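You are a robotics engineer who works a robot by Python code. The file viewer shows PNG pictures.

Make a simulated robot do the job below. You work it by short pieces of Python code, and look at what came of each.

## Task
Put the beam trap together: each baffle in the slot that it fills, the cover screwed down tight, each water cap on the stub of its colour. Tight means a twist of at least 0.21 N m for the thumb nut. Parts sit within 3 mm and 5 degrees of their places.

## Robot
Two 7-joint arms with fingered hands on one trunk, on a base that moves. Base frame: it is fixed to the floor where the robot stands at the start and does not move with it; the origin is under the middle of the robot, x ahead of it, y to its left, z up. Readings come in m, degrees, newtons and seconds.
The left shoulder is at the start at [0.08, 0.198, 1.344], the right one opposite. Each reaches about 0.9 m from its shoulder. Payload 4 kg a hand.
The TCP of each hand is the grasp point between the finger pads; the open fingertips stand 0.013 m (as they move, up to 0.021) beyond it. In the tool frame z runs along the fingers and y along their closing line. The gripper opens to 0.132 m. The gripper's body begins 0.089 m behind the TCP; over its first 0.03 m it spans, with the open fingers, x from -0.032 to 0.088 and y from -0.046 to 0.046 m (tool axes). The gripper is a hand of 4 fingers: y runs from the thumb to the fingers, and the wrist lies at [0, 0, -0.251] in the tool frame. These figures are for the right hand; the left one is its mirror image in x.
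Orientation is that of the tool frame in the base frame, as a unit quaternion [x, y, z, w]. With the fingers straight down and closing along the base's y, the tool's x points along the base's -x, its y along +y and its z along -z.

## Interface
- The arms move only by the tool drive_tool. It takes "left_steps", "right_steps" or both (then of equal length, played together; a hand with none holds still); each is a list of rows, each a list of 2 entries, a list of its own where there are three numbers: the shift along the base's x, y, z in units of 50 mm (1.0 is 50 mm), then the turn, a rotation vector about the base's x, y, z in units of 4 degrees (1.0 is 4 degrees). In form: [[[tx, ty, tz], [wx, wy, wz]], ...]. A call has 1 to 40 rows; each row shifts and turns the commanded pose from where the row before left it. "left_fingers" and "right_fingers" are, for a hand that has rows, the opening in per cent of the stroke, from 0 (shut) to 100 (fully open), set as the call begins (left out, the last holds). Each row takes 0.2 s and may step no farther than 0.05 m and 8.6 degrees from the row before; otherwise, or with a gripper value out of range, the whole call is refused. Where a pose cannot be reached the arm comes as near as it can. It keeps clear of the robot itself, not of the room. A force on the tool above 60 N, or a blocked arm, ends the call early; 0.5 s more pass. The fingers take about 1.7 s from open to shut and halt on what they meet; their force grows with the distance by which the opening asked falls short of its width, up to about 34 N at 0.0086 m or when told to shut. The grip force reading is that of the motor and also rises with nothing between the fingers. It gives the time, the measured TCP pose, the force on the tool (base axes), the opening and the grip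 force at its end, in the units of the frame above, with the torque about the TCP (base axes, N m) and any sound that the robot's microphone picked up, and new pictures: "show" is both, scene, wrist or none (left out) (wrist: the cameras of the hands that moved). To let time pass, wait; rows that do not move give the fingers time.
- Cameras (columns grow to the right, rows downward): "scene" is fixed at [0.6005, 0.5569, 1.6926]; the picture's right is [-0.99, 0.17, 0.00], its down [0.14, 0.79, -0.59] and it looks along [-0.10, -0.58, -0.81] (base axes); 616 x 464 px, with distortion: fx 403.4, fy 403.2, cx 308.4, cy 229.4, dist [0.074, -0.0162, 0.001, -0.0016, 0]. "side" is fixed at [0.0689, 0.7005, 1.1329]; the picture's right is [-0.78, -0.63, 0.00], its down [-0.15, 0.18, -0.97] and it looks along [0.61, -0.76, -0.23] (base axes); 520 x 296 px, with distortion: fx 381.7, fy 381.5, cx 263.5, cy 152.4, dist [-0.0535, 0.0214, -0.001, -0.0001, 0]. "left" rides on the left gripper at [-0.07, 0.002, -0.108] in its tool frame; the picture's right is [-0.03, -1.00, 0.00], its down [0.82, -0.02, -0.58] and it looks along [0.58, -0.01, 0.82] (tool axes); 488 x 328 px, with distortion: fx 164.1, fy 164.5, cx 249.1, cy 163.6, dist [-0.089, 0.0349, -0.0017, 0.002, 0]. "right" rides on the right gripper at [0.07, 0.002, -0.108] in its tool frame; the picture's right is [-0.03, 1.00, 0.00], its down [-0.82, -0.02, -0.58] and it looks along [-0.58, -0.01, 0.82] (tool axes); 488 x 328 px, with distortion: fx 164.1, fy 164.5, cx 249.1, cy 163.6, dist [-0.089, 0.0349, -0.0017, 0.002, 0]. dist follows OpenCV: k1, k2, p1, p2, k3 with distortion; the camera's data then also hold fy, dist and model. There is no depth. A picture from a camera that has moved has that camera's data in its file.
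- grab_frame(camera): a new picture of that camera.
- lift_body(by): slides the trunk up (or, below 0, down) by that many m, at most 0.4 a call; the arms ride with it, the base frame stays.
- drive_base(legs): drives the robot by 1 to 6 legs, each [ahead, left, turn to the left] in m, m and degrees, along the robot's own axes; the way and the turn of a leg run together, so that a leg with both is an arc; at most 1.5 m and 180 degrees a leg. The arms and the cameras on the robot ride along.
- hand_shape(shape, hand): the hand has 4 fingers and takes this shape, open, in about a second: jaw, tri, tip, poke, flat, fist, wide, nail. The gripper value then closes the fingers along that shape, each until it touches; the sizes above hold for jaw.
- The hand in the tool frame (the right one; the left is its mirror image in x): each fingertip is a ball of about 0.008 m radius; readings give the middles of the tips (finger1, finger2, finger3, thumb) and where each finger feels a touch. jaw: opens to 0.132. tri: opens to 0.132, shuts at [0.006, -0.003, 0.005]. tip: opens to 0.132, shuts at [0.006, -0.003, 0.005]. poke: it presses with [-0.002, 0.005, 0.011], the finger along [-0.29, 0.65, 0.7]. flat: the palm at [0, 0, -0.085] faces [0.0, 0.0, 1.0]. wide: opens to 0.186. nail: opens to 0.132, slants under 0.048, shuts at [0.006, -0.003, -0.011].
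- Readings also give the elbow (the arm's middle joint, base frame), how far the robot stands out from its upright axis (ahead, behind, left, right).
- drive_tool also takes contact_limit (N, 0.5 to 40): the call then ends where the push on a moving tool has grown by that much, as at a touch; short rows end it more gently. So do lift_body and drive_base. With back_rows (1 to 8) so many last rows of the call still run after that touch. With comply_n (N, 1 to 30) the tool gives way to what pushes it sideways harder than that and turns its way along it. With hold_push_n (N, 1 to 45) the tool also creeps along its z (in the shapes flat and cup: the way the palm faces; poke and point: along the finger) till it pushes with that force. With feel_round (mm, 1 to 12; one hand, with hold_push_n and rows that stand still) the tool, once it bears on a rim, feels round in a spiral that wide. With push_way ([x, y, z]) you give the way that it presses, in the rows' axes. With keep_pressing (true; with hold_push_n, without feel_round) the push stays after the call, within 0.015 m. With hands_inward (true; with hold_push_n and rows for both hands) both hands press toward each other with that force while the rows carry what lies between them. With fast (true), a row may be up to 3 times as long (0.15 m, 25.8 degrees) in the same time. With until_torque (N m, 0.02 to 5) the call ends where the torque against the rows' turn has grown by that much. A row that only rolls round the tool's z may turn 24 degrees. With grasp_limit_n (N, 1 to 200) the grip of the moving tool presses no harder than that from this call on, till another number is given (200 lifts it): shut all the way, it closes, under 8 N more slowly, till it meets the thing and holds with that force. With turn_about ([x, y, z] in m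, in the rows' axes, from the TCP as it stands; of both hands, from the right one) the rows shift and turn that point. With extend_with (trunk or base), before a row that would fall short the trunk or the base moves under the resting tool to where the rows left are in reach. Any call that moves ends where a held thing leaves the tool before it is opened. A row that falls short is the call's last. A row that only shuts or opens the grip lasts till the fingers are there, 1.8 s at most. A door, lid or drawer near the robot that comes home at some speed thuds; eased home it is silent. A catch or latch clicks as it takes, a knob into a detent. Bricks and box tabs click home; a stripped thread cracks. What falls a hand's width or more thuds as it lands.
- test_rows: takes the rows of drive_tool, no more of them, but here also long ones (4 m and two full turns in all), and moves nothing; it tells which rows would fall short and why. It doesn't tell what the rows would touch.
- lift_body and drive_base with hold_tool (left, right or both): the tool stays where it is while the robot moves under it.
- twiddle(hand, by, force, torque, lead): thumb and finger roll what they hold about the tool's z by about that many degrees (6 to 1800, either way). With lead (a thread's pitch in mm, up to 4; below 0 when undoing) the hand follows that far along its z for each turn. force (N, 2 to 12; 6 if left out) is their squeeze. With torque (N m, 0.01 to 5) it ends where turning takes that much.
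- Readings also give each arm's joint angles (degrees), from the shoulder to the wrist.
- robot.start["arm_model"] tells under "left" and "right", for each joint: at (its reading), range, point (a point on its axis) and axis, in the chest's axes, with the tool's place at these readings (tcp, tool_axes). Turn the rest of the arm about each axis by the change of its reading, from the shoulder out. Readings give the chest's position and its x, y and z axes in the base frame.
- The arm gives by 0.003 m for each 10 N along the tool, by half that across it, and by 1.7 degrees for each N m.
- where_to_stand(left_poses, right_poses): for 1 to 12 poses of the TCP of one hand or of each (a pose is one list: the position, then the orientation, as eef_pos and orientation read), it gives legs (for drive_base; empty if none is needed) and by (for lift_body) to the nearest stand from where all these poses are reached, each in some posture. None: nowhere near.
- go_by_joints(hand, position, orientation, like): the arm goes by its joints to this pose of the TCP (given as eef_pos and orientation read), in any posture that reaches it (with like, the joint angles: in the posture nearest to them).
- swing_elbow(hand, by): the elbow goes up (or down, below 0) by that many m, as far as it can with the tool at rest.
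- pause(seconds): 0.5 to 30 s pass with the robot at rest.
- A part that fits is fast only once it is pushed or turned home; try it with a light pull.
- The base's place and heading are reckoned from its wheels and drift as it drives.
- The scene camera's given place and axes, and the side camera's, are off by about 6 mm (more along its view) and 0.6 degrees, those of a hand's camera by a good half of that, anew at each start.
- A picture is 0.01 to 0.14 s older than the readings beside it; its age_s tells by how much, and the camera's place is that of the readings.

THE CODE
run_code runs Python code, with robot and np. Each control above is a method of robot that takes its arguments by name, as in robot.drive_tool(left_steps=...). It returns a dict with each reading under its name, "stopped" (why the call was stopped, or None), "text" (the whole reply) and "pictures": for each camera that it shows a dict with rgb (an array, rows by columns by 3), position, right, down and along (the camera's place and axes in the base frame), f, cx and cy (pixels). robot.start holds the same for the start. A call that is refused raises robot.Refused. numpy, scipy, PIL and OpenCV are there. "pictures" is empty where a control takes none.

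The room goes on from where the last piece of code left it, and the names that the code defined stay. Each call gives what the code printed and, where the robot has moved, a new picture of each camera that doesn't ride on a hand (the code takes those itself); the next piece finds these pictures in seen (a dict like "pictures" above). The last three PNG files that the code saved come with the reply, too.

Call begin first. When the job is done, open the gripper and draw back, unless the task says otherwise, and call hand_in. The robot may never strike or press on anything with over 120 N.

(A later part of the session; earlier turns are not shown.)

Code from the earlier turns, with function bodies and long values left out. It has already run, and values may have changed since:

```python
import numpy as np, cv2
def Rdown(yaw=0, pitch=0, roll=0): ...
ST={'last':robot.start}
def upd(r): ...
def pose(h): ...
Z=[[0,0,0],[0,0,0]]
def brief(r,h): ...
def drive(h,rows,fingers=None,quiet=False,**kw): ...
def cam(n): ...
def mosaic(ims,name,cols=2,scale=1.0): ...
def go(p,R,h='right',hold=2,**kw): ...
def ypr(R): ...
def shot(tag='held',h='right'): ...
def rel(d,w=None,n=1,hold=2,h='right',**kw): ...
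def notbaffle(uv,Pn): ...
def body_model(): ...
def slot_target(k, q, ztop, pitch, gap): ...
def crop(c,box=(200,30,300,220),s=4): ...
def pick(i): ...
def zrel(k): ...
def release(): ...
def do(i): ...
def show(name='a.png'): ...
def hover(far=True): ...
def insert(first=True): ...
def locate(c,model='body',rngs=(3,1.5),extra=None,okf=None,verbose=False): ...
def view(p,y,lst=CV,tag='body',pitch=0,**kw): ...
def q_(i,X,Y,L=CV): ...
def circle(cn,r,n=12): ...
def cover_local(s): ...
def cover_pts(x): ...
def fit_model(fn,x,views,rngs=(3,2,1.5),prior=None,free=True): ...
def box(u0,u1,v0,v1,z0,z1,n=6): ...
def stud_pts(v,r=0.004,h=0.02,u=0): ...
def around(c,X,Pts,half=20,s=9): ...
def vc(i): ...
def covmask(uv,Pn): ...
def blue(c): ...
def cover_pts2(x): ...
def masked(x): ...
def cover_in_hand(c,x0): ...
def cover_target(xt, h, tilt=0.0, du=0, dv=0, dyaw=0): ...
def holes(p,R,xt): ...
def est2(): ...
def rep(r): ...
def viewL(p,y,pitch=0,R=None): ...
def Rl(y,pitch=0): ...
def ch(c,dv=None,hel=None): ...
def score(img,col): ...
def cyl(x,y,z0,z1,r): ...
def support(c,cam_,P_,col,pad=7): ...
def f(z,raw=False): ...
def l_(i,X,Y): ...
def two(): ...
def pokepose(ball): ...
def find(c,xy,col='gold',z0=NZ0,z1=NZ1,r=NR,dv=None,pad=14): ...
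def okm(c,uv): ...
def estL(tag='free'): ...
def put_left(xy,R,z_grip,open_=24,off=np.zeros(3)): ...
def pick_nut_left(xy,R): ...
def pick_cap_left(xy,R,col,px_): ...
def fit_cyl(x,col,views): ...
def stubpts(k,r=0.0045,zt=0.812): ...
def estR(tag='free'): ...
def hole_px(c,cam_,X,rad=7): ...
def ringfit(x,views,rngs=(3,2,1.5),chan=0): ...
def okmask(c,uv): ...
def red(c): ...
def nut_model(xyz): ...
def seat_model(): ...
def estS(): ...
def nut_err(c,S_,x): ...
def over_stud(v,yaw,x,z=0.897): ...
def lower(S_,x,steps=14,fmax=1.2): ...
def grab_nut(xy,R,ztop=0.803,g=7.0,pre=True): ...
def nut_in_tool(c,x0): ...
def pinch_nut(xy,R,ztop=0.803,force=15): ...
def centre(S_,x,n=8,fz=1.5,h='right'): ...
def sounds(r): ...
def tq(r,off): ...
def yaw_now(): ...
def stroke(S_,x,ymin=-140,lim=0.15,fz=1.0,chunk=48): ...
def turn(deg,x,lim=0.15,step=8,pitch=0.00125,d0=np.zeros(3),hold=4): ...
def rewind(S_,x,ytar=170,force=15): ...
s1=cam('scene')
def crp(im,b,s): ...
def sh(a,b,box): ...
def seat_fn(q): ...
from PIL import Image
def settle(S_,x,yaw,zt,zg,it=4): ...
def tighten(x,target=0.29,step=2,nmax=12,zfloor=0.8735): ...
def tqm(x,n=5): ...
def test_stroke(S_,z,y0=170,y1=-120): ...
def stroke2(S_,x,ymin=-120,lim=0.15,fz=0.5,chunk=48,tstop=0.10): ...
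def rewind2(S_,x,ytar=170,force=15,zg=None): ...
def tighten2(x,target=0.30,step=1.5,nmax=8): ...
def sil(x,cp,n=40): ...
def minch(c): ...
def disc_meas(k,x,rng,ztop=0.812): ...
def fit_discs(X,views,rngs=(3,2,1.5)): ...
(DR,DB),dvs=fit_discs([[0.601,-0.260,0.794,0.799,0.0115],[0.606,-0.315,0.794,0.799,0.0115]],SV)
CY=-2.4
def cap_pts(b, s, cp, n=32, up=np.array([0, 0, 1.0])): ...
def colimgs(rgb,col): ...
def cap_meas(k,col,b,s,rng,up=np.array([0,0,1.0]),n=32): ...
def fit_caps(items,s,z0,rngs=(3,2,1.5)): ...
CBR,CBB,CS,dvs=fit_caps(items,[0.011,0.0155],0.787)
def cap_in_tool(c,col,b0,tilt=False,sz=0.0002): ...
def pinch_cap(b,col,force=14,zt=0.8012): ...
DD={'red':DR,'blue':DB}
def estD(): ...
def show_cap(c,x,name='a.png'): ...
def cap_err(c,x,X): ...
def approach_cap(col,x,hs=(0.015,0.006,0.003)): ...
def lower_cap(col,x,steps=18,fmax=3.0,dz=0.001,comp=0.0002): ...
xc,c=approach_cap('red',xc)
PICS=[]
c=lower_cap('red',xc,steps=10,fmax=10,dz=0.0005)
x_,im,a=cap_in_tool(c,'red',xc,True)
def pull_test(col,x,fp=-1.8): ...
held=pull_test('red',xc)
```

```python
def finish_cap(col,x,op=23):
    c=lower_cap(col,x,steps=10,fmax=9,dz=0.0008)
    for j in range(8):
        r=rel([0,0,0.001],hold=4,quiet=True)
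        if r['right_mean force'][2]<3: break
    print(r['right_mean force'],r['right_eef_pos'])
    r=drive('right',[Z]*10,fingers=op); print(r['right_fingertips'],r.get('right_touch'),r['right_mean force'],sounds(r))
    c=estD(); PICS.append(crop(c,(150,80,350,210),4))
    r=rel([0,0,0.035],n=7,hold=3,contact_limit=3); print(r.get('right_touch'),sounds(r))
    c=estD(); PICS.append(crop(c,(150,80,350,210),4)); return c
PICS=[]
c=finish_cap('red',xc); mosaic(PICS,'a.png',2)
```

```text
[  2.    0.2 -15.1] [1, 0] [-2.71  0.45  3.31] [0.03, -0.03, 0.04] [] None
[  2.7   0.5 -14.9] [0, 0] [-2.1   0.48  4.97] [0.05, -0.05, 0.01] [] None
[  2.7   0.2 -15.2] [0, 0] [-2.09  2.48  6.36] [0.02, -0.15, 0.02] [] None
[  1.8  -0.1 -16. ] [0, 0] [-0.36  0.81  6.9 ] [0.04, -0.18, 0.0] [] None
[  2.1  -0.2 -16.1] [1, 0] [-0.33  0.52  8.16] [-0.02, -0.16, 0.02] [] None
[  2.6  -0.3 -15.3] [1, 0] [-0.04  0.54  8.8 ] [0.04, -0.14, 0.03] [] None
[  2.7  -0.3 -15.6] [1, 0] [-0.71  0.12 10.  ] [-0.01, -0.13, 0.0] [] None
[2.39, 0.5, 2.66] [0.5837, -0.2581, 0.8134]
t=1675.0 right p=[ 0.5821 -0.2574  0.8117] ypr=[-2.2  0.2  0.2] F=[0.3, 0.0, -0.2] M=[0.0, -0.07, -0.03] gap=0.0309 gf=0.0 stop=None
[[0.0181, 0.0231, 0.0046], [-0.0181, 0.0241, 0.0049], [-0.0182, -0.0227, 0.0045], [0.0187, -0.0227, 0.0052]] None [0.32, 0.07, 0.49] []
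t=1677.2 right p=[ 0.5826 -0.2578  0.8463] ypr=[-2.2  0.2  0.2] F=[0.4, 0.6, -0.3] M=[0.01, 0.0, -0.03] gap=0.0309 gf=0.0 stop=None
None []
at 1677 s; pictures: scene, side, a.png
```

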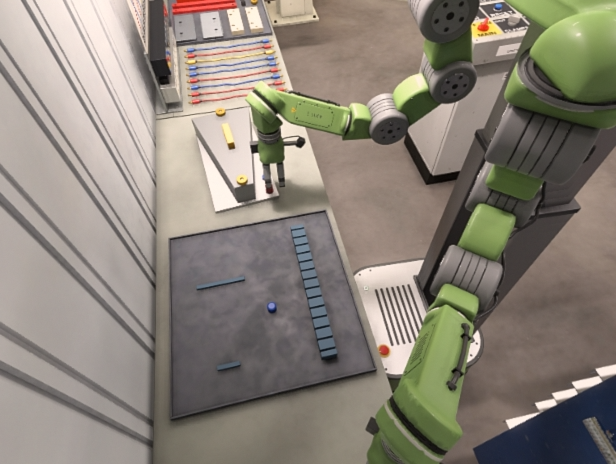

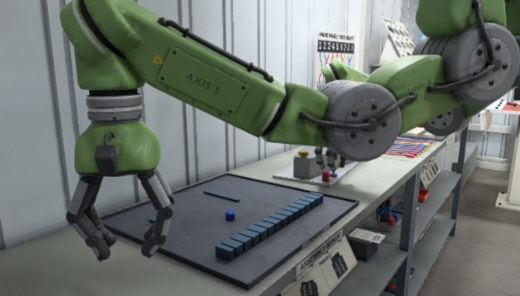

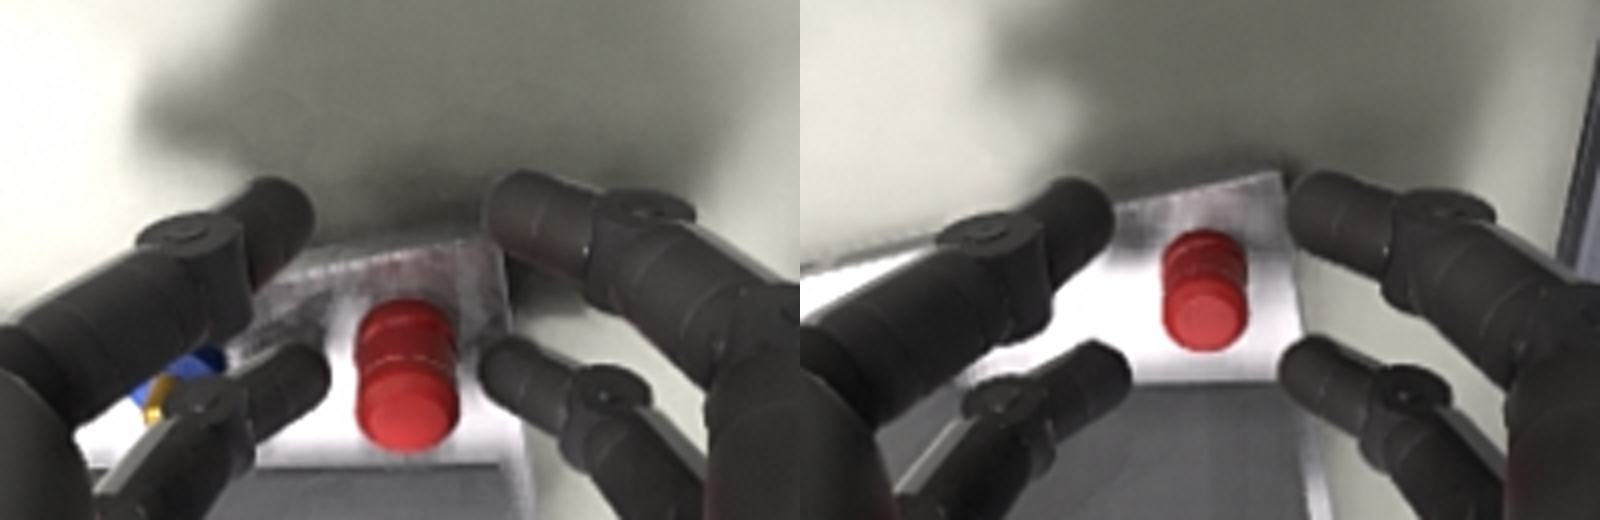

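```python
R=Rdown(CY); p,_=pose('right'); go([p[0],p[1],0.885],R,hold=0,quiet=True); go([0.61,0.11,0.885],R,hold=0,quiet=True)
PICS=[]
xc=pinch_cap(CBB,'blue')
mosaic(PICS,'a.png',3)
```

```text
cap in tool [-19.2   0.9  39.8] [0.6157 0.1159 0.8246]
 cap in tool [-18.4  -0.5  16.3] [0.6162 0.1171 0.8013]
[-2.23 -0.35  0.05]
t=1693.2 right p=[0.6174 0.117  0.8018] ypr=[-2.3 -0.2 -0. ] F=[1.1, 0.4, 0.7] M=[0.0, 0.0, -0.03] gap=0.0057 gf=14.3 stop=None
[[0.0181, 0.0065, 0.0042], [-0.0174, 0.0161, 0.0038], [-0.0177, -0.0161, 0.0039], [0.0191, -0.0043, 0.0033]] [None, [-0.0183, 0.0108, 0.0041], [-0.0184, -0.0109, 0.0032], None]
 gripped [-19.1  -0.8  16.3] -1.5676965893255046 [0.6162 0.1171 0.8014]
t=1695.5 right p=[0.6163 0.118  0.8121] ypr=[-2.3 -0.2 -0. ] F=[-0.1, 0.2, 0.4] M=[-0.01, 0.0, 0.02] gap=0.0057 gf=14.5 stop=None
[-0.02, 0.02, 0.08] [[0.0181, 0.0065, 0.0042], [-0.0174, 0.0161, 0.0038], [-0.0177, -0.0161, 0.0039], [0.0191, -0.0043, 0.0033]] [None, [-0.0174, 0.0111, 0.0038], [-0.0187, -0.0108, 0.004], None]
 lifted [-19.1  -0.8  16.2] -1.6469847850861452
at 1696 s; pictures: scene, side, a.png
```

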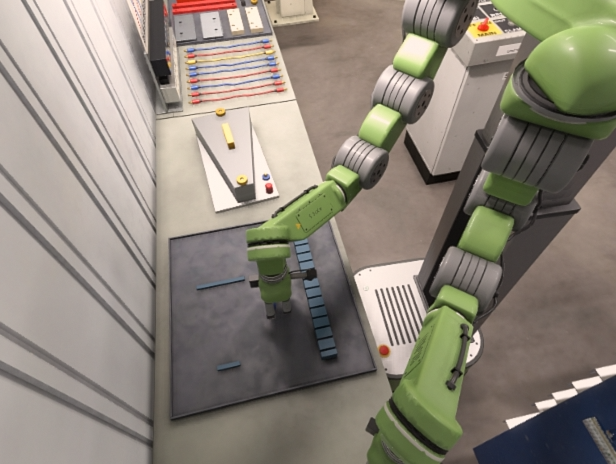

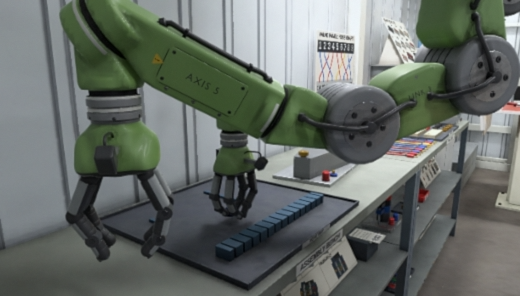

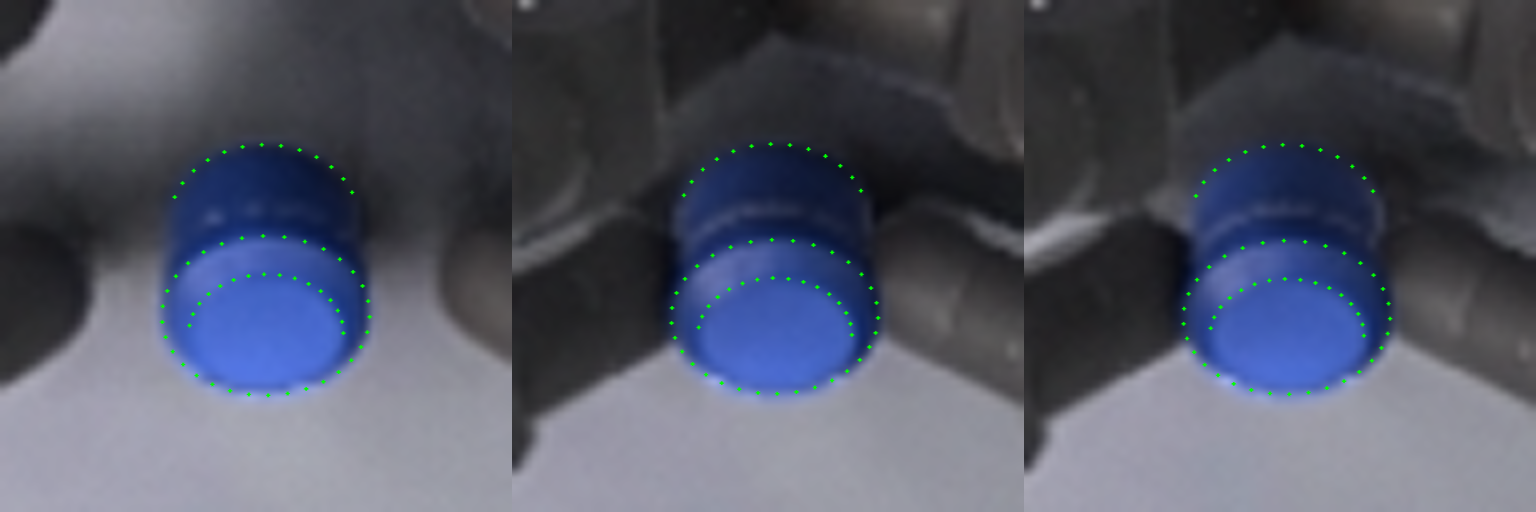

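```python
DD={'blue':DB}
R=Rdown(CY); p,_=pose('right'); t=np.r_[DB[:2],0]-R.apply(xc)*[1,1,0]
go([p[0],p[1],0.885],R,hold=0,quiet=True); go([t[0],t[1],0.885],R,hold=2,quiet=True)
r=go([t[0],t[1],0.856],R,hold=4,step=0.01,contact_limit=3)
PICS=[]
c=estD(); xc,im,a=cap_in_tool(c,'blue',xc,True); PICS.append(im); print(c['nd'],np.round(xc*1e3,1),a,'v-r',np.round((c['pv']-c['pr'])*1e3,1),'err',cap_err(c,xc,DB),ypr(c['R']))
xc,c=approach_cap('blue',xc)
show_cap(c,xc); mosaic(PICS,'b.png',4,0.9)
```

```text
t=1701.3 right p=[ 0.5862 -0.3131  0.8579] ypr=[-2.2 -0.1 -0.2] F=[0.4, -0.2, -0.1] M=[0.02, 0.02, -0.01] gap=0.0056 gf=13.8 stop=None
[9] [-19.7  -0.8  16.2] -1.8634102813479383 v-r [-0.1 -0.5 -0.2] err [ 0.9 -1.  29.3] [-2.26 -0.09 -0.12]
[13] [-19.6  -0.8  16.2] -2.0 v-r [ 0.4  0.1 -0. ] err [ 0.7 -0.9 14.4] [-2.76  0.42 -0.29] None [0.0, -0.08, -0.1]
[7] [-19.5  -0.9  16.2] -2.3 v-r [-0.1 -0.1  0.1] err [-0.8  0.8  5.6] [-2.12 -0.34  0.02] None [0.2, 0.15, -0.03]
[8] [-18.8  -0.7  16.2] -3.8 v-r [-0.6 -0.2 -0. ] err [-0.8  0.5  3.8] [-2.67  0.2   0.37] None [0.1, 0.13, 0.1]
at 1706 s; pictures: scene, side, a.png, b.png
```

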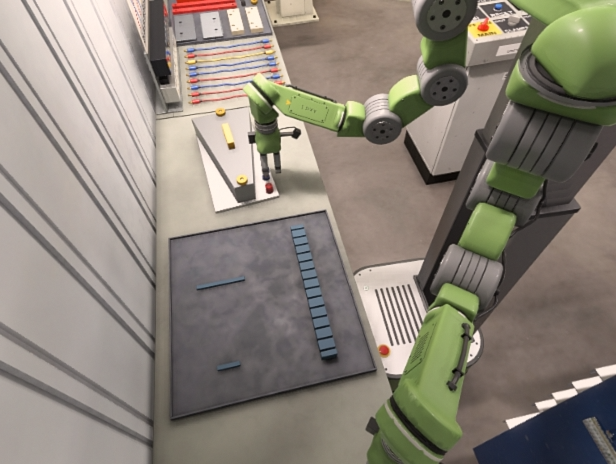

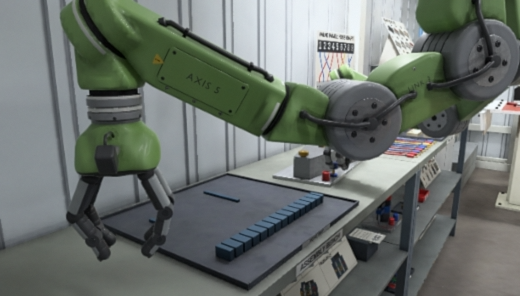

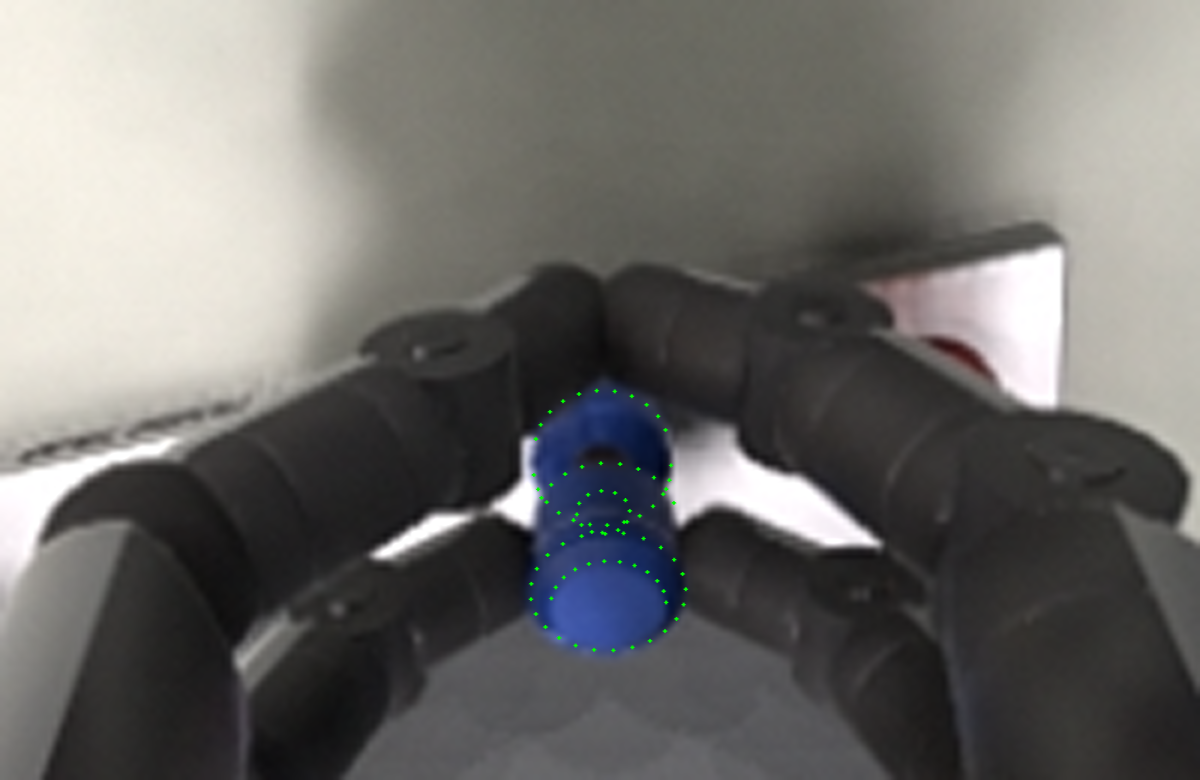

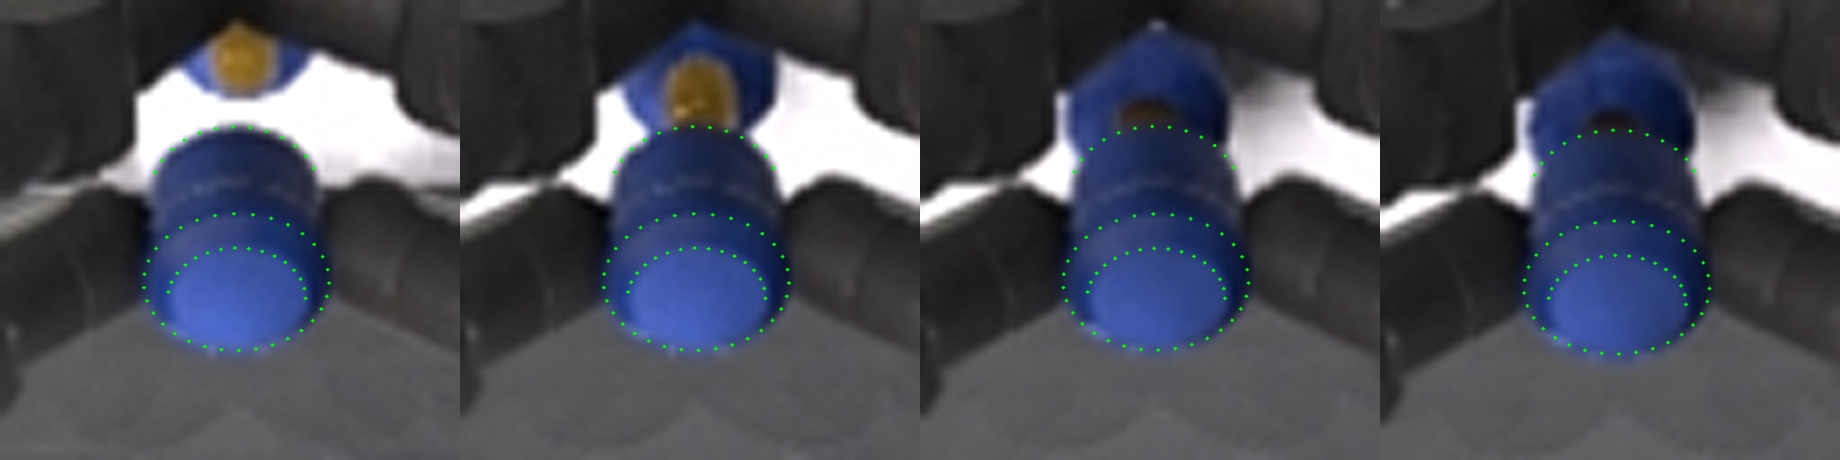

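```python
xc=np.array([-0.0195,-0.0008,0.0162]); PICS=[]
c=lower_cap('blue',xc,steps=22); print(ST['last'].get('right_touch'),ST['last']['right_eef_pos'])
x_,im,a=cap_in_tool(c,'blue',xc,True); PICS.append(im); print(np.round(x_*1e3,1),a)
if ST['last']['right_eef_pos'][2]<0.8165:
    c=lower_cap('blue',xc,steps=12,fmax=10.5,dz=0.0005)
    x_,im,a=cap_in_tool(c,'blue',xc,True); PICS.append(im); print(np.round(x_*1e3,1),a,ST['last'].get('right_touch'),ST['last']['right_eef_pos'])
mosaic(PICS,'b.png',2,1.2)
```

```text
[ 0.9 -0.1  3.6] [10] [ 0.11  0.09 -0.38] [0.03, -0.01, 0.02] [] None
[0.6 0.8 2.1] [8] [-0.03 -0.27 -0.2 ] [-0.02, -0.01, 0.04] [] None
[0.3 0.4 1.6] [9] [ 0.11 -0.23 -0.04] [0.01, -0.01, -0.01] [] None
[ 0.9 -0.8  0.3] [10] [-0.23 -0.27 -0.03] [0.0, -0.01, 0.0] [] None
[ 0.9  0.2 -1.4] [9] [-0.14  0.14 -0.46] [-0.01, -0.04, 0.0] [] None
[ 0.2 -0.2 -1.9] [11] [ 0.03 -0.01 -0.14] [0.01, 0.01, 0.0] [] None
[ 1.1  0.6 -3.3] [8] [ 0.1  -0.15 -0.11] [0.0, 0.01, 0.02] [] None
[ 0.8  0.3 -3.6] [8] [-0.26  0.36  0.18] [0.0, 0.0, 0.0] [] None
[ 0.9  0.3 -3.6] [9] [0.23 0.25 0.22] [0.01, -0.02, 0.03] [] None
[-1.   0.5 -6. ] [4] [0.49 0.98 0.42] [-0.01, -0.03, -0.02] [] None
[ 0.7 -1.2 -6.8] [4] [-0.22  0.14 -0.36] [0.02, 0.0, 0.01] [] None
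[ 0.2 -0.4 -8.3] [2] [0.09 0.   0.07] [-0.02, 0.01, 0.01] [] None
[-0.2 -0.4 -9.5] [1] [ 0.56 -0.72  0.28] [-0.02, -0.02, -0.02] [] None
[ -0.2  -0.3 -10. ] [4] [ 0.23 -1.44  0.27] [-0.05, 0.02, -0.01] [] None
[  0.1   0.1 -12.5] [0] [-0.07 -0.15  0.22] [-0.02, 0.02, -0.03] [] None
[  1.3  -0.4 -12.3] [0] [-0.42 -0.41  0.18] [-0.03, 0.03, 0.01] [] None
[  0.8   0.1 -13.3] [0] [-0.46 -1.33  0.21] [-0.05, 0.02, -0.02] [] None
[  0.7   0.2 -13.5] [0] [-0.06 -1.94  0.81] [-0.02, -0.01, -0.04] [] None
[  1.5  -0.7 -15.1] [0] [ 1.13 -0.3   2.81] [0.0, -0.04, 0.04] [] None
[  1.4  -0.8 -15.4] [2] [1.06 0.09 3.57] [-0.01, -0.06, 0.02] [] None
[None, [-0.0179, 0.0109, 0.0044], [-0.0192, -0.0103, 0.0037], None] [0.587, -0.3115, 0.8145]
[-21.8  -0.4  16.1] 0.2661822562401049
[  1.5  -0.6 -15.4] [0] [ 0.49 -1.5   3.55] [-0.01, -0.02, 0.0] [] None
[  1.4   1.  -15.6] [1] [ 0.31 -1.07  5.03] [-0.01, -0.08, -0.01] [] None
[  1.5   1.  -15.6] [0] [ 0.33 -0.44  5.73] [-0.02, -0.08, 0.01] [] None
[  0.2  -0.6 -16. ] [0] [0.72 1.01 5.55] [0.0, -0.09, 0.0] [] None
[  0.2  -0.5 -16. ] [0] [0.26 0.71 5.8 ] [0.02, -0.11, 0.0] [] None
[  0.4  -0.5 -16.3] [0] [-0.2   0.37  7.55] [0.0, -0.17, -0.03] [] None
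[  1.3  -0.1 -15.5] [0] [-0.78 -0.52  9.83] [-0.05, -0.16, -0.01] ['heard: snap'] None
[  1.3  -0.1 -15.5] [2] [-0.68 -0.61  9.82] [-0.01, -0.12, -0.03] [] None
[  1.3  -0.1 -15.5] [1] [-0.55 -0.46  9.54] [-0.02, -0.15, -0.01] [] None
[  1.2   0.  -17.1] [0] [ 0.15 -0.01 11.23] [-0.03, -0.2, 0.02] [] None
[-22.8  -0.3  16.1] -0.5295051933599262 [None, [-0.0181, 0.0106, 0.0042], [-0.0189, -0.0099, 0.0042], None] [0.5871, -0.3127, 0.8115]
at 1740 s; pictures: scene, side, b.png
```

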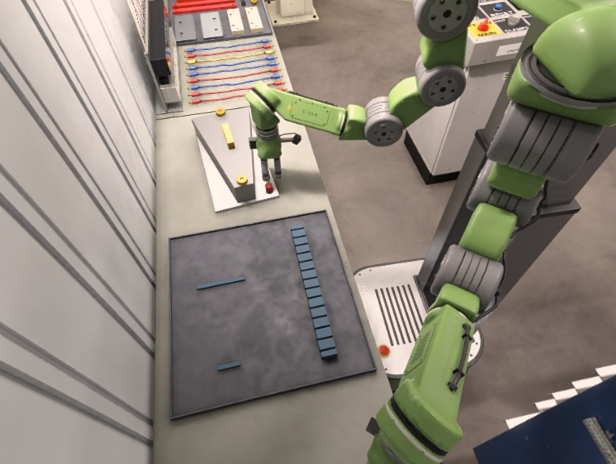

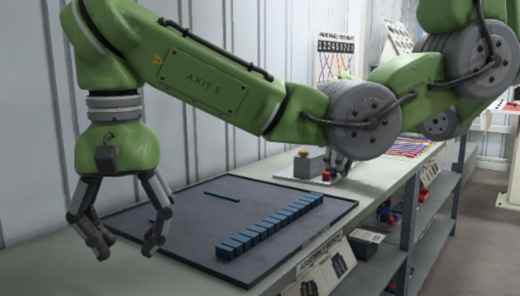

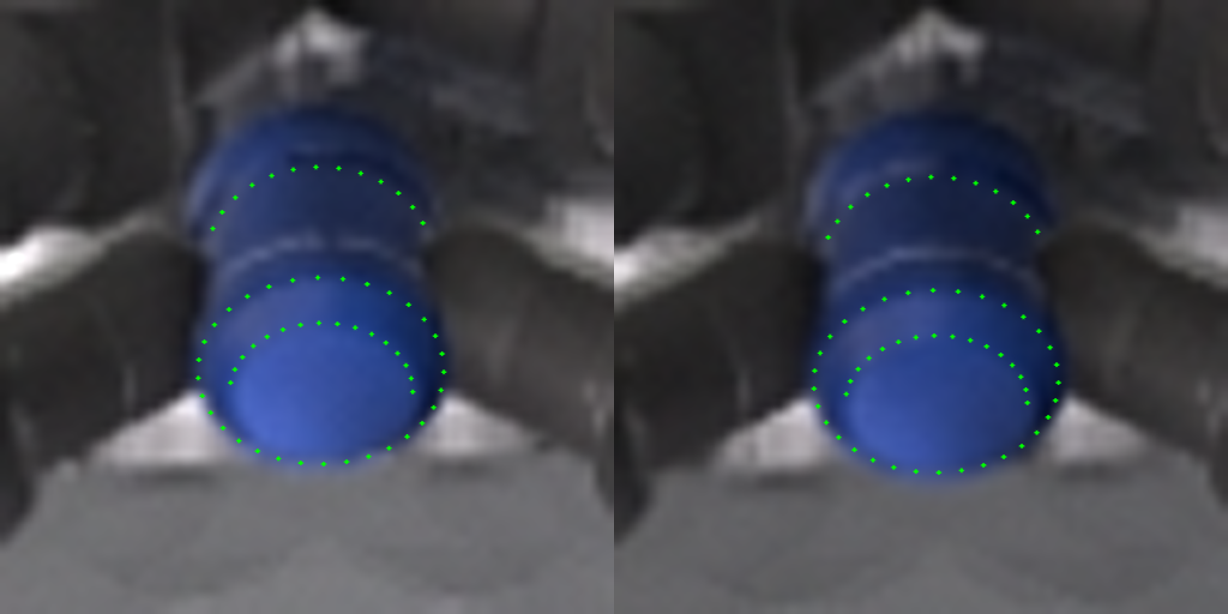

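```python
held=pull_test('blue',xc); print('held',held)
PICS=[]
if held:
    c=finish_cap('blue',xc); mosaic(PICS,'a.png',2)
```

```text
pull [0.5873, -0.3127, 0.8116] [-0.64  0.1  10.44] []
 pull [0.587, -0.3128, 0.812] [ 1.25 -0.32  8.17] []
 pull [0.5869, -0.3127, 0.8123] [ 2.17 -0.42  5.96] []
 pull [0.5873, -0.3126, 0.8129] [ 1.17 -0.23  5.86] []
 pull [0.5873, -0.3125, 0.8131] [ 0.61 -0.28  4.04] []
 pull [0.5876, -0.3127, 0.8134] [-0.97  0.42  2.54] []
 pull [0.5876, -0.3127, 0.8134] [-1.32  1.    2.14] []
 pull [0.5876, -0.3121, 0.8141] [ 0.11  1.29 -0.08] []
 pull [0.5876, -0.3121, 0.8141] [ 0.63  1.03 -0.63] []
 pull [0.5876, -0.3118, 0.8142] [ 0.38 -0.9  -1.12] []
 pull [0.5875, -0.312, 0.8146] [ 0.87  0.31 -2.74] []
 back [0.5876, -0.3118, 0.8142] [ 0.44 -0.79  0.05] []
 back [0.5876, -0.3118, 0.8142] [ 0.53 -1.5  -0.11] []
 back [0.5879, -0.312, 0.814] [-1.18  0.42  1.11] []
held True
[  0.8  -0.8 -15. ] [0] [-1.15 -1.06  3.  ] [0.02, -0.08, -0.03] [] None
[  0.7  -0.9 -15. ] [0] [-0.5  -0.01  2.86] [0.03, -0.06, -0.01] [] None
[  1.6  -0.6 -15.8] [1] [-0.56  0.6   4.47] [-0.01, -0.1, 0.01] [] None
[  1.6  -0.6 -15.9] [0] [-0.84  0.35  4.96] [0.02, -0.06, -0.04] [] None
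[  1.   -0.2 -15.8] [0] [-1.41 -0.14  7.05] [0.02, -0.11, 0.0] [] None
[  1.5  -0.7 -16.6] [0] [-0.29  0.29  8.57] [-0.04, -0.15, -0.01] [] None
[  1.7  -0.7 -16.8] [0] [-1.54  0.09  9.49] [0.01, -0.14, 0.0] [] None
[0.77, -1.02, 1.79] [0.588, -0.3134, 0.8131]
t=1771.6 right p=[ 0.5862 -0.3115  0.8123] ypr=[-2.8  0.1  0.5] F=[0.7, 0.2, -0.9] M=[-0.03, 0.0, 0.03] gap=0.0294 gf=0.1 stop=None
[[0.0188, 0.023, 0.0054], [-0.0179, 0.0232, 0.0064], [-0.0181, -0.0228, 0.0052], [0.0194, -0.0227, 0.0047]] None [0.36, -0.32, 0.6] []
t=1773.8 right p=[ 0.5882 -0.3124  0.8476] ypr=[-2.8  0.1  0.5] F=[0.0, -0.6, 0.4] M=[0.02, 0.02, 0.01] gap=0.0294 gf=0.1 stop=None
None []
at 1774 s; pictures: scene, side, a.png
```

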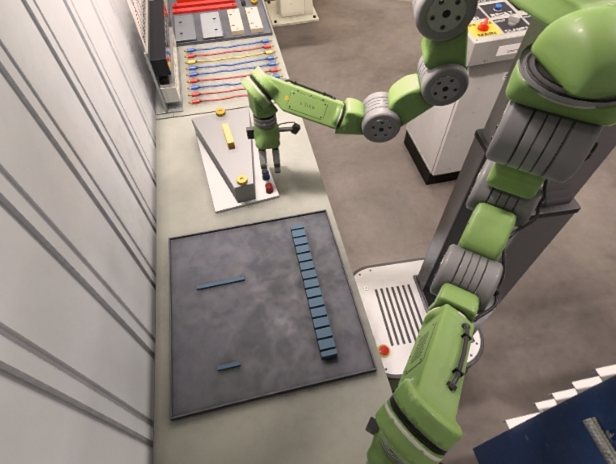

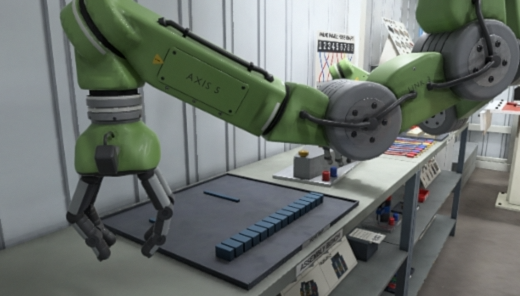

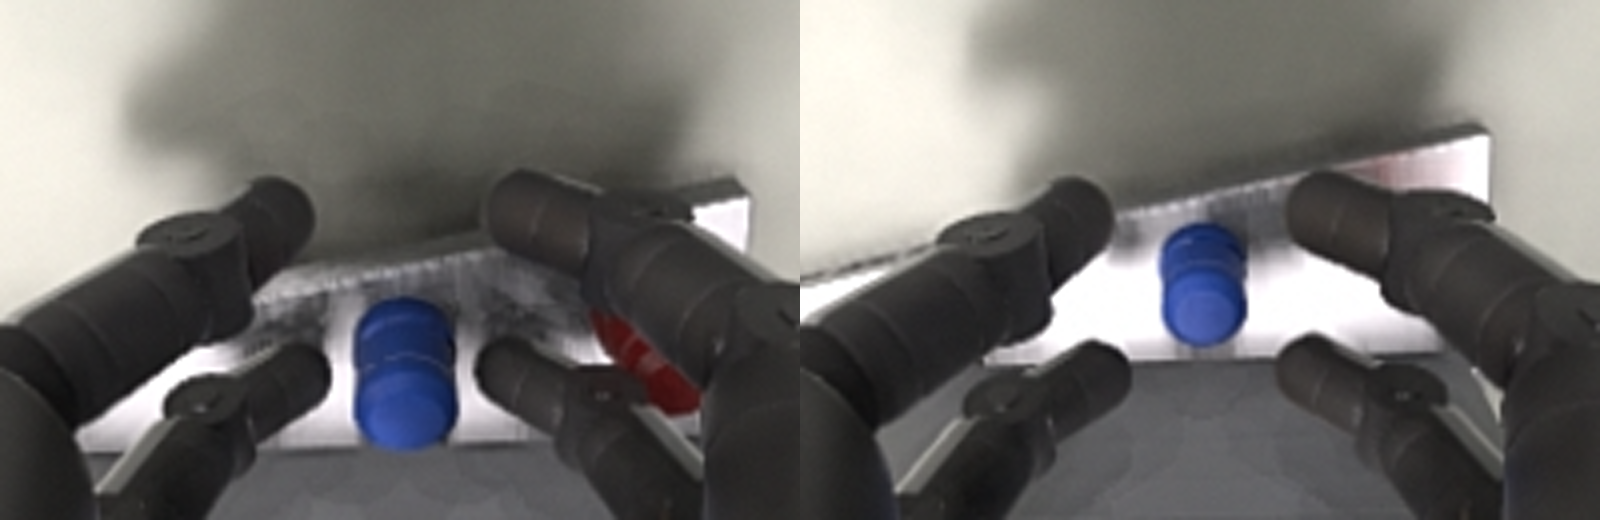

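```python
R=Rdown(CY); go([0.54,-0.31,0.89],R,hold=0,quiet=True)
FV=[]
c=view([0.56,-0.28,0.865],CY,FV,pitch=42,fingers=100,contact_limit=6); brief(ST['last'],'right')
if c is not None: Image.fromarray(crop(c,(90,60,410,260),5)).save('a.png')
c=view([0.565,-0.50,0.875],CY-15,FV,pitch=42,contact_limit=6); brief(ST['last'],'right')
if c is not None: Image.fromarray(crop(c,(90,60,410,260),5)).save('b.png')
```

```text
REFUSED [0.56, -0.28, 0.865] right hand would fall short: row 6 (row 6: the arm would meet the robot's body; short by 0.005 m and 5.0 degrees; the last pose is in reach with the trunk moved by -0.05 m; with extend_with the robot looks for a place from which the rows are in reach)
right fingertips at the last pose, as now bent (base frame): [[0.551, -0.259, 0.849], [0.578, -0.26, 0.873], [0.575, -0.306, 0.873], [0.547, -0.305, 0.849]]
t=1774.7 right p=[ 0.5393 -0.3081  0.8898] ypr=[-2.2  0.2 -0.2] F=[-0.2, -1.1, 0.0] M=[0.01, 0.0, 0.01] gap=0.0294 gf=0.0 stop=None
REFUSED [0.565, -0.5, 0.875] right hand would fall short: row 7 (row 7: joint 5 at its end (1 is at the shoulder); short by 0.025 m and 6.0 degrees; another posture of the arm reaches the last pose; with extend_with the robot looks for a place from which the rows are in reach)
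right fingertips at the last pose, as now bent (base frame): [[0.562, -0.477, 0.859], [0.588, -0.485, 0.883], [0.573, -0.529, 0.883], [0.547, -0.521, 0.859]]
t=1774.7 right p=[ 0.5393 -0.3081  0.8898] ypr=[-2.2  0.2 -0.2] F=[-0.2, -1.1, 0.0] M=[0.01, 0.0, 0.01] gap=0.0294 gf=0.0 stop=None
at 1775 s; pictures: scene, side
```

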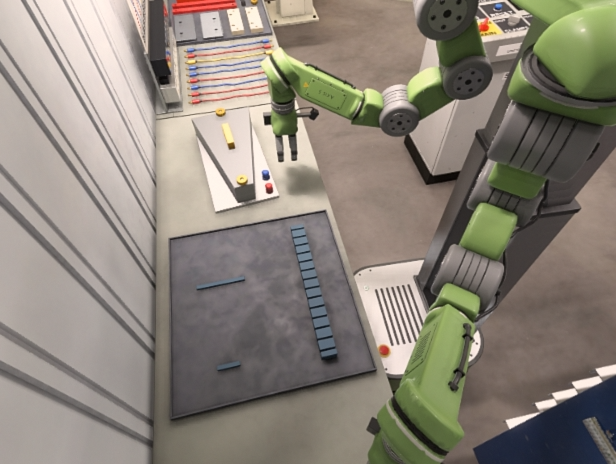

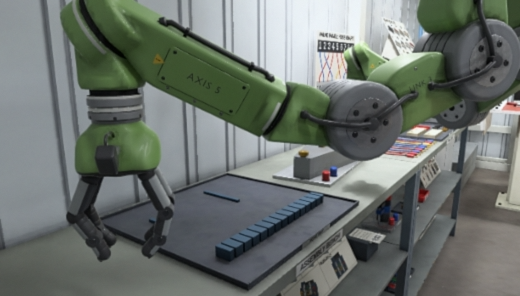

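```python
FV=[]
c=view([0.56,-0.28,0.86],CY,FV,pitch=26,fingers=100,contact_limit=6); brief(ST['last'],'right')
if c is not None:
    drive('right',[Z]*4,quiet=True); c=shot(); Image.fromarray(crop(c,(130,90,370,250),7)).save('a.png')
c=view([0.60,-0.56,0.89],CY+8,FV,pitch=26,contact_limit=6) if view([0.55,-0.50,0.89],CY,FV,pitch=26,contact_limit=6) is not None else None
brief(ST['last'],'right')
if c is not None: Image.fromarray(crop(c,(130,90,370,250),7)).save('b.png')
```

```text
t=1777.5 right p=[ 0.5615 -0.2818  0.8602] ypr=[-2.3 25.9 -0. ] F=[0.6, -0.2, 0.1] M=[0.03, -0.01, 0.03] gap=0.132 gf=0.0 stop=None
t=1792.2 right p=[ 0.5999 -0.5606  0.8903] ypr=[ 5.4 25.9  0.2] F=[0.0, -0.2, -0.2] M=[-0.02, -0.01, 0.0] gap=0.132 gf=0.0 stop=None
at 1792 s; pictures: scene, side, a.png, b.png
```

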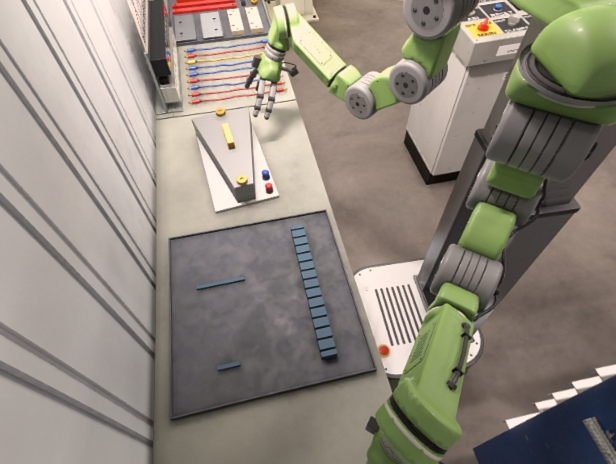

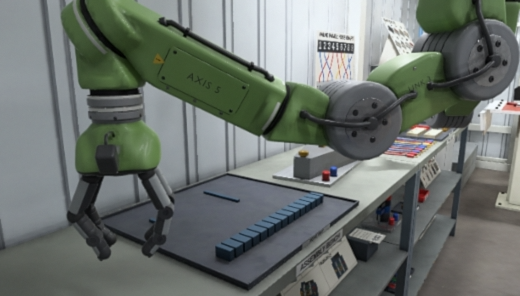

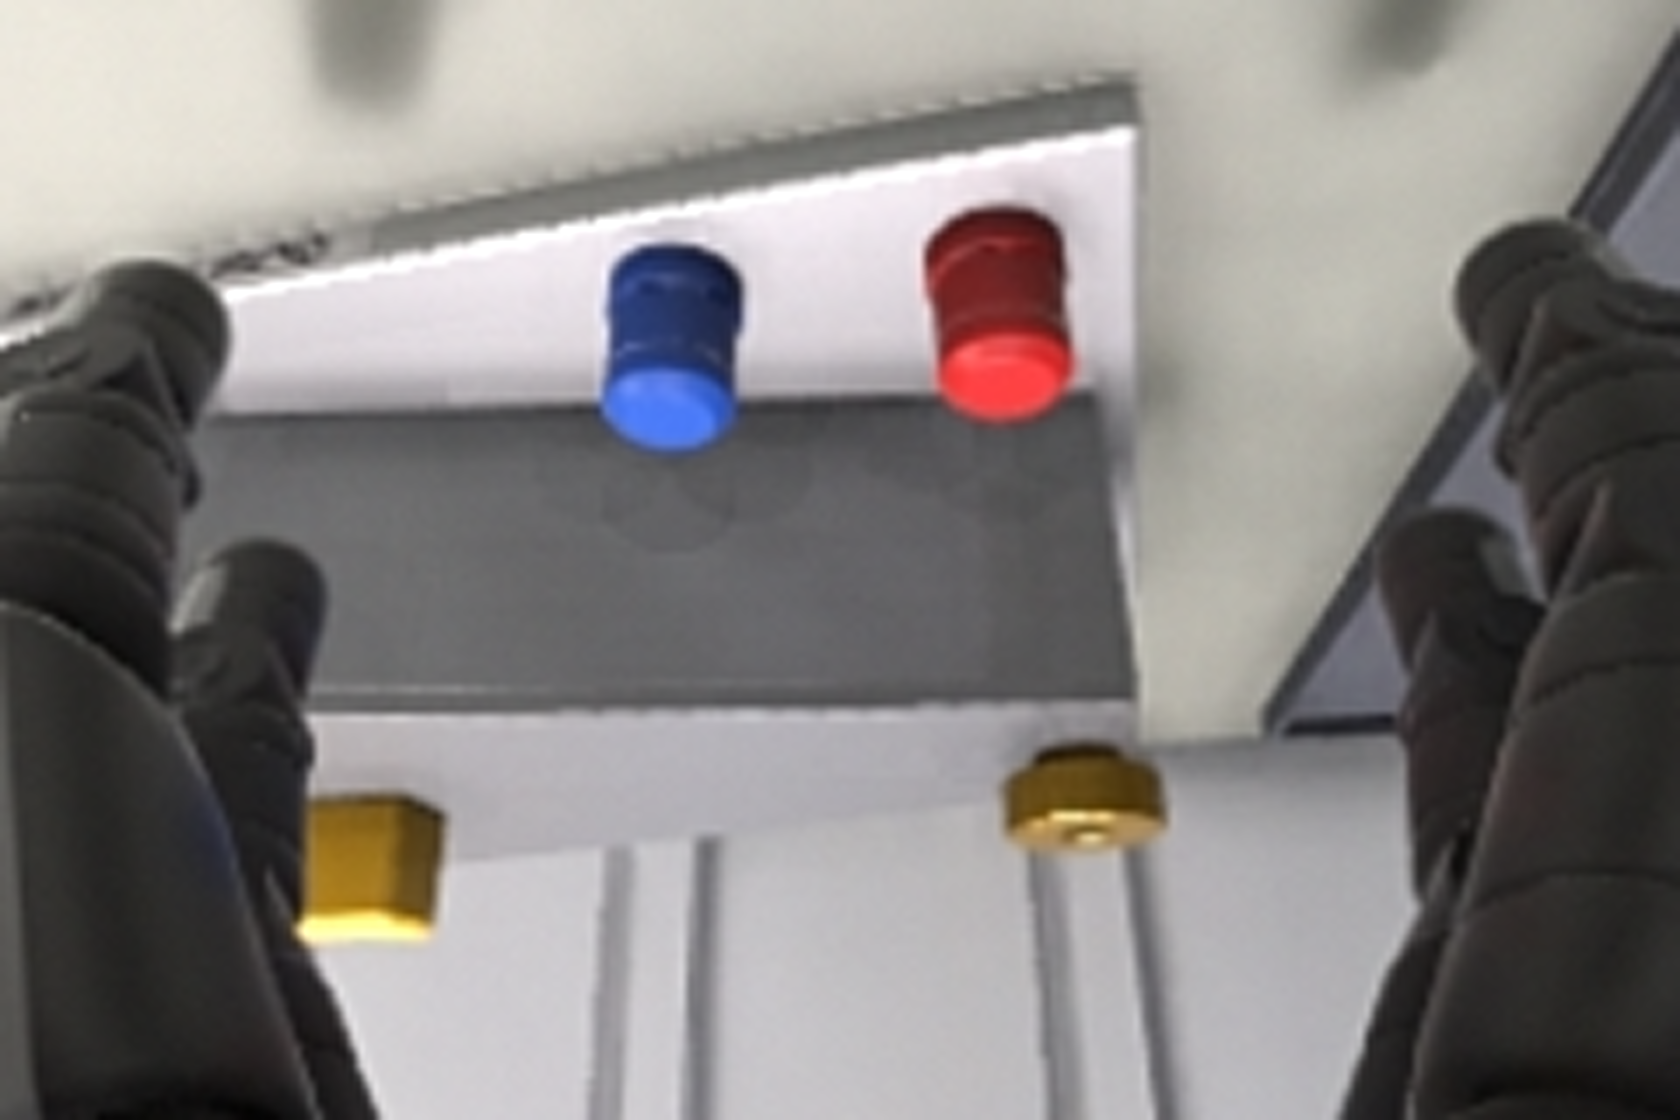

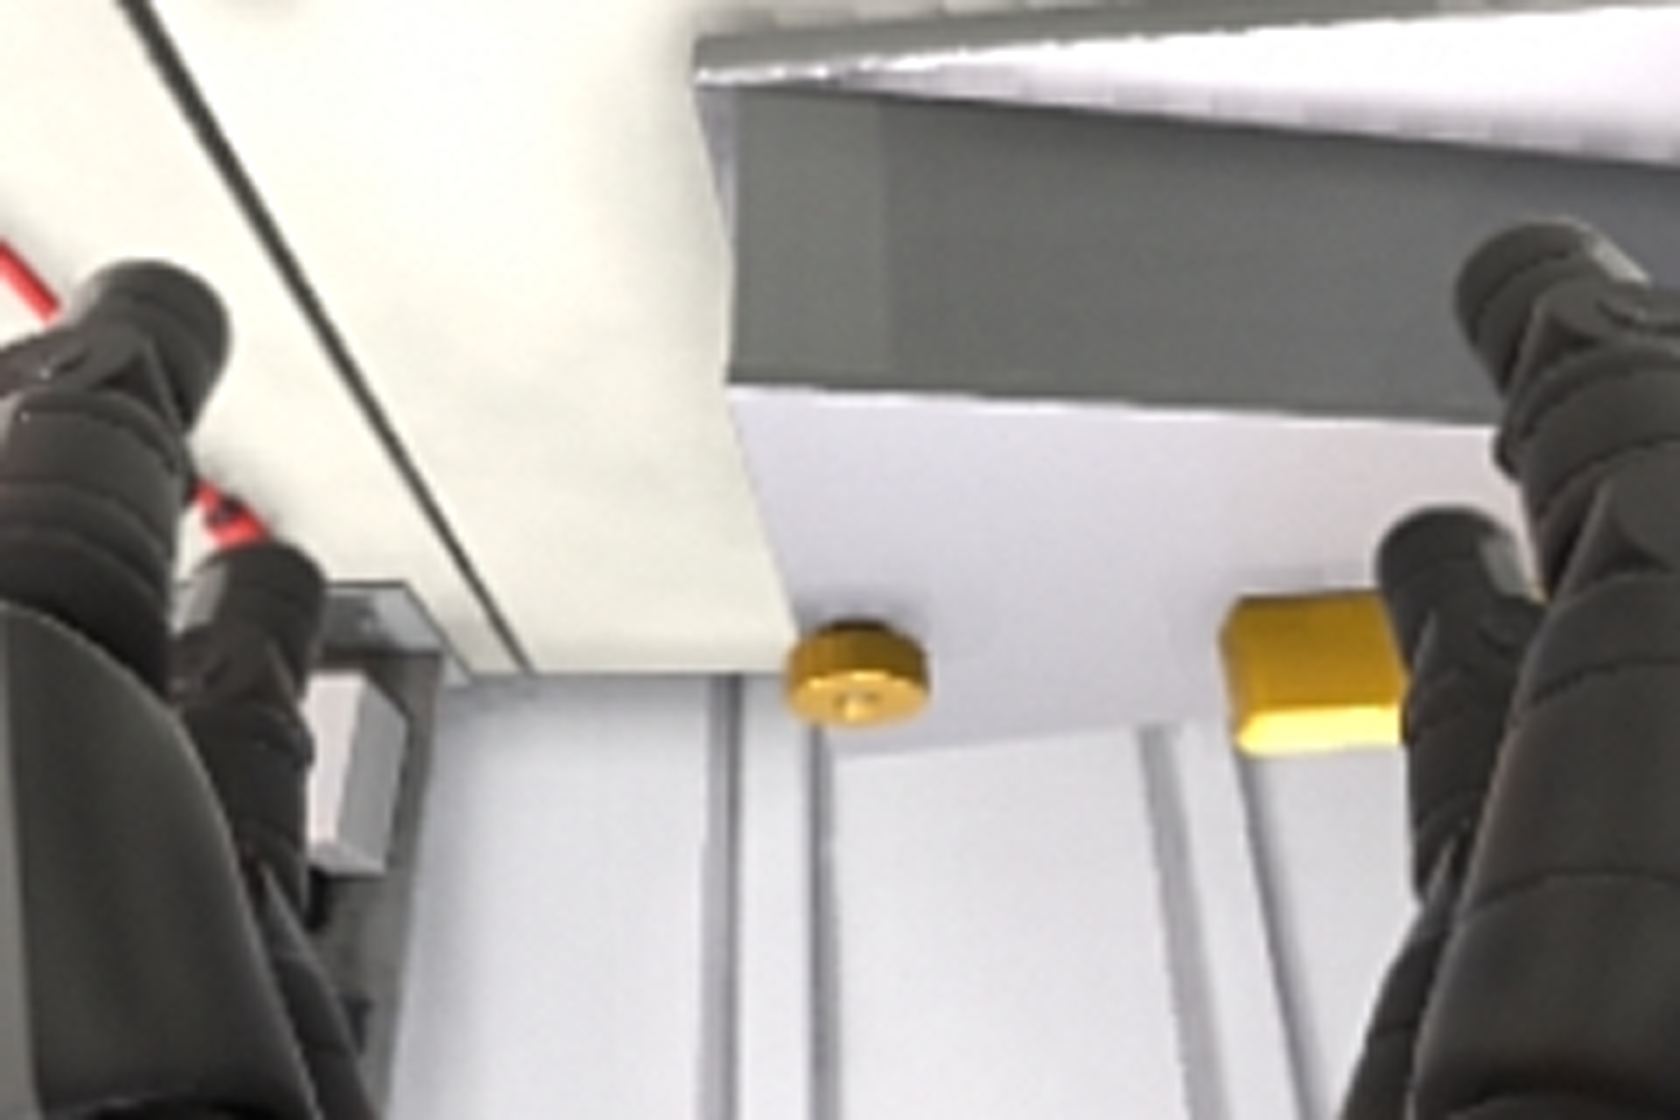

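```python
go([0.52,-0.50,0.98],Rdown(0,10),hold=2,quiet=True); go([0.47,-0.46,1.0],Rdown(0,0),hold=3,fingers=100)
r=rel([0,0,0.08],n=3,hold=10,h='left',fingers=100)
s0=robot.start['pictures']['scene']['rgb']; s1=cam('scene')['rgb']
mosaic([s0,s1],'a.png',2,1.6)
Image.fromarray(s1[80:440,140:400]).resize((1040,1440),Image.LANCZOS).save('b.png')
print([l for l in ST['last']['text'].split('\n') if 'stops' in l or 'gap' in l or 'eef' in l])
```

```text
REFUSED [0.47, -0.46, 1.0] right hand would fall short: row 1, 2 (row 1: joint 3, 6 at its end (1 is at the shoulder); short by 0.005 m and 1.0 degrees; the last pose is in reach with the trunk moved by 0.05 m; with extend_with the robot looks for a place from which the rows are in reach)
right fingertips at the last pose, as now bent (base frame): [[0.45, -0.386, 0.997], [0.486, -0.386, 0.997], [0.486, -0.534, 0.997], [0.449, -0.535, 0.997]]
Traceback (most recent call last):
  File "code134", line 1, in <module>
    go([0.52,-0.50,0.98],Rdown(0,10),hold=2,quiet=True); go([0.47,-0.46,1.0],Rdown(0,0),hold=3,fingers=100)
                                                         ~~^^^^^^^^^^^^^^^^^^^^^^^^^^^^^^^^^^^^^^^^^^^^^^^^
  File "code16", line 9, in go
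    if 'fall short' in t['text']: print('REFUSED',p,t['text']); raise RuntimeError('reach')
                                                                ^^^^^^^^^^^^^^^^^^^^^^^^^^^
RuntimeError: reach
at 1794 s; pictures: scene, side
```

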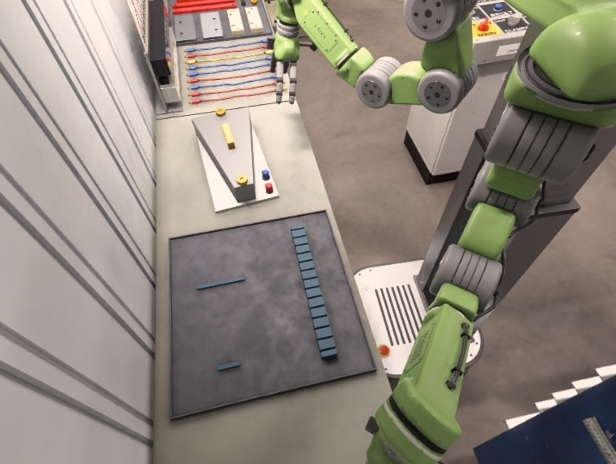

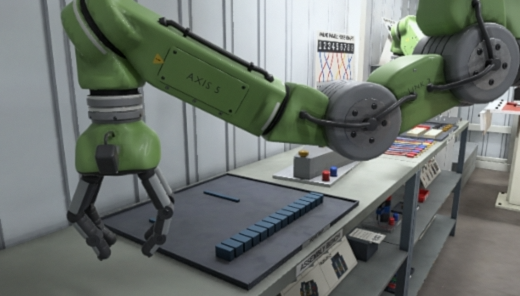

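```python
r=drive('left',[Z]*10,fingers=100)
r=upd(robot.lift_body(by=0.06))
s0=robot.start['pictures']['scene']['rgb']; s1=cam('scene')['rgb']
mosaic([s0,s1],'a.png',2,1.6)
Image.fromarray(s1[80:440,140:400]).resize((1040,1440),Image.LANCZOS).save('b.png')
print([l for l in ST['last']['text'].split('\n') if 'stops' in l or 'gap' in l or 'eef' in l])
```

```text
t=1797.3 left p=[0.47   0.4711 0.9208] ypr=[139.7   0.2   0.1] F=[-0.1, 0.0, 0.4] M=[0.03, -0.02, 0.0] gap=0.1321 gf=0.0 stop=None
['left_eef_pos: [0.4693, 0.471, 0.9792]', 'left_finger_gap: 0.1321', 'right_eef_pos: [0.5199, -0.4999, 1.038]', 'right_finger_gap: 0.132', 'stops so far: 2, the hardest at 88 N']
at 1799 s; pictures: scene, side, a.png, b.png
```

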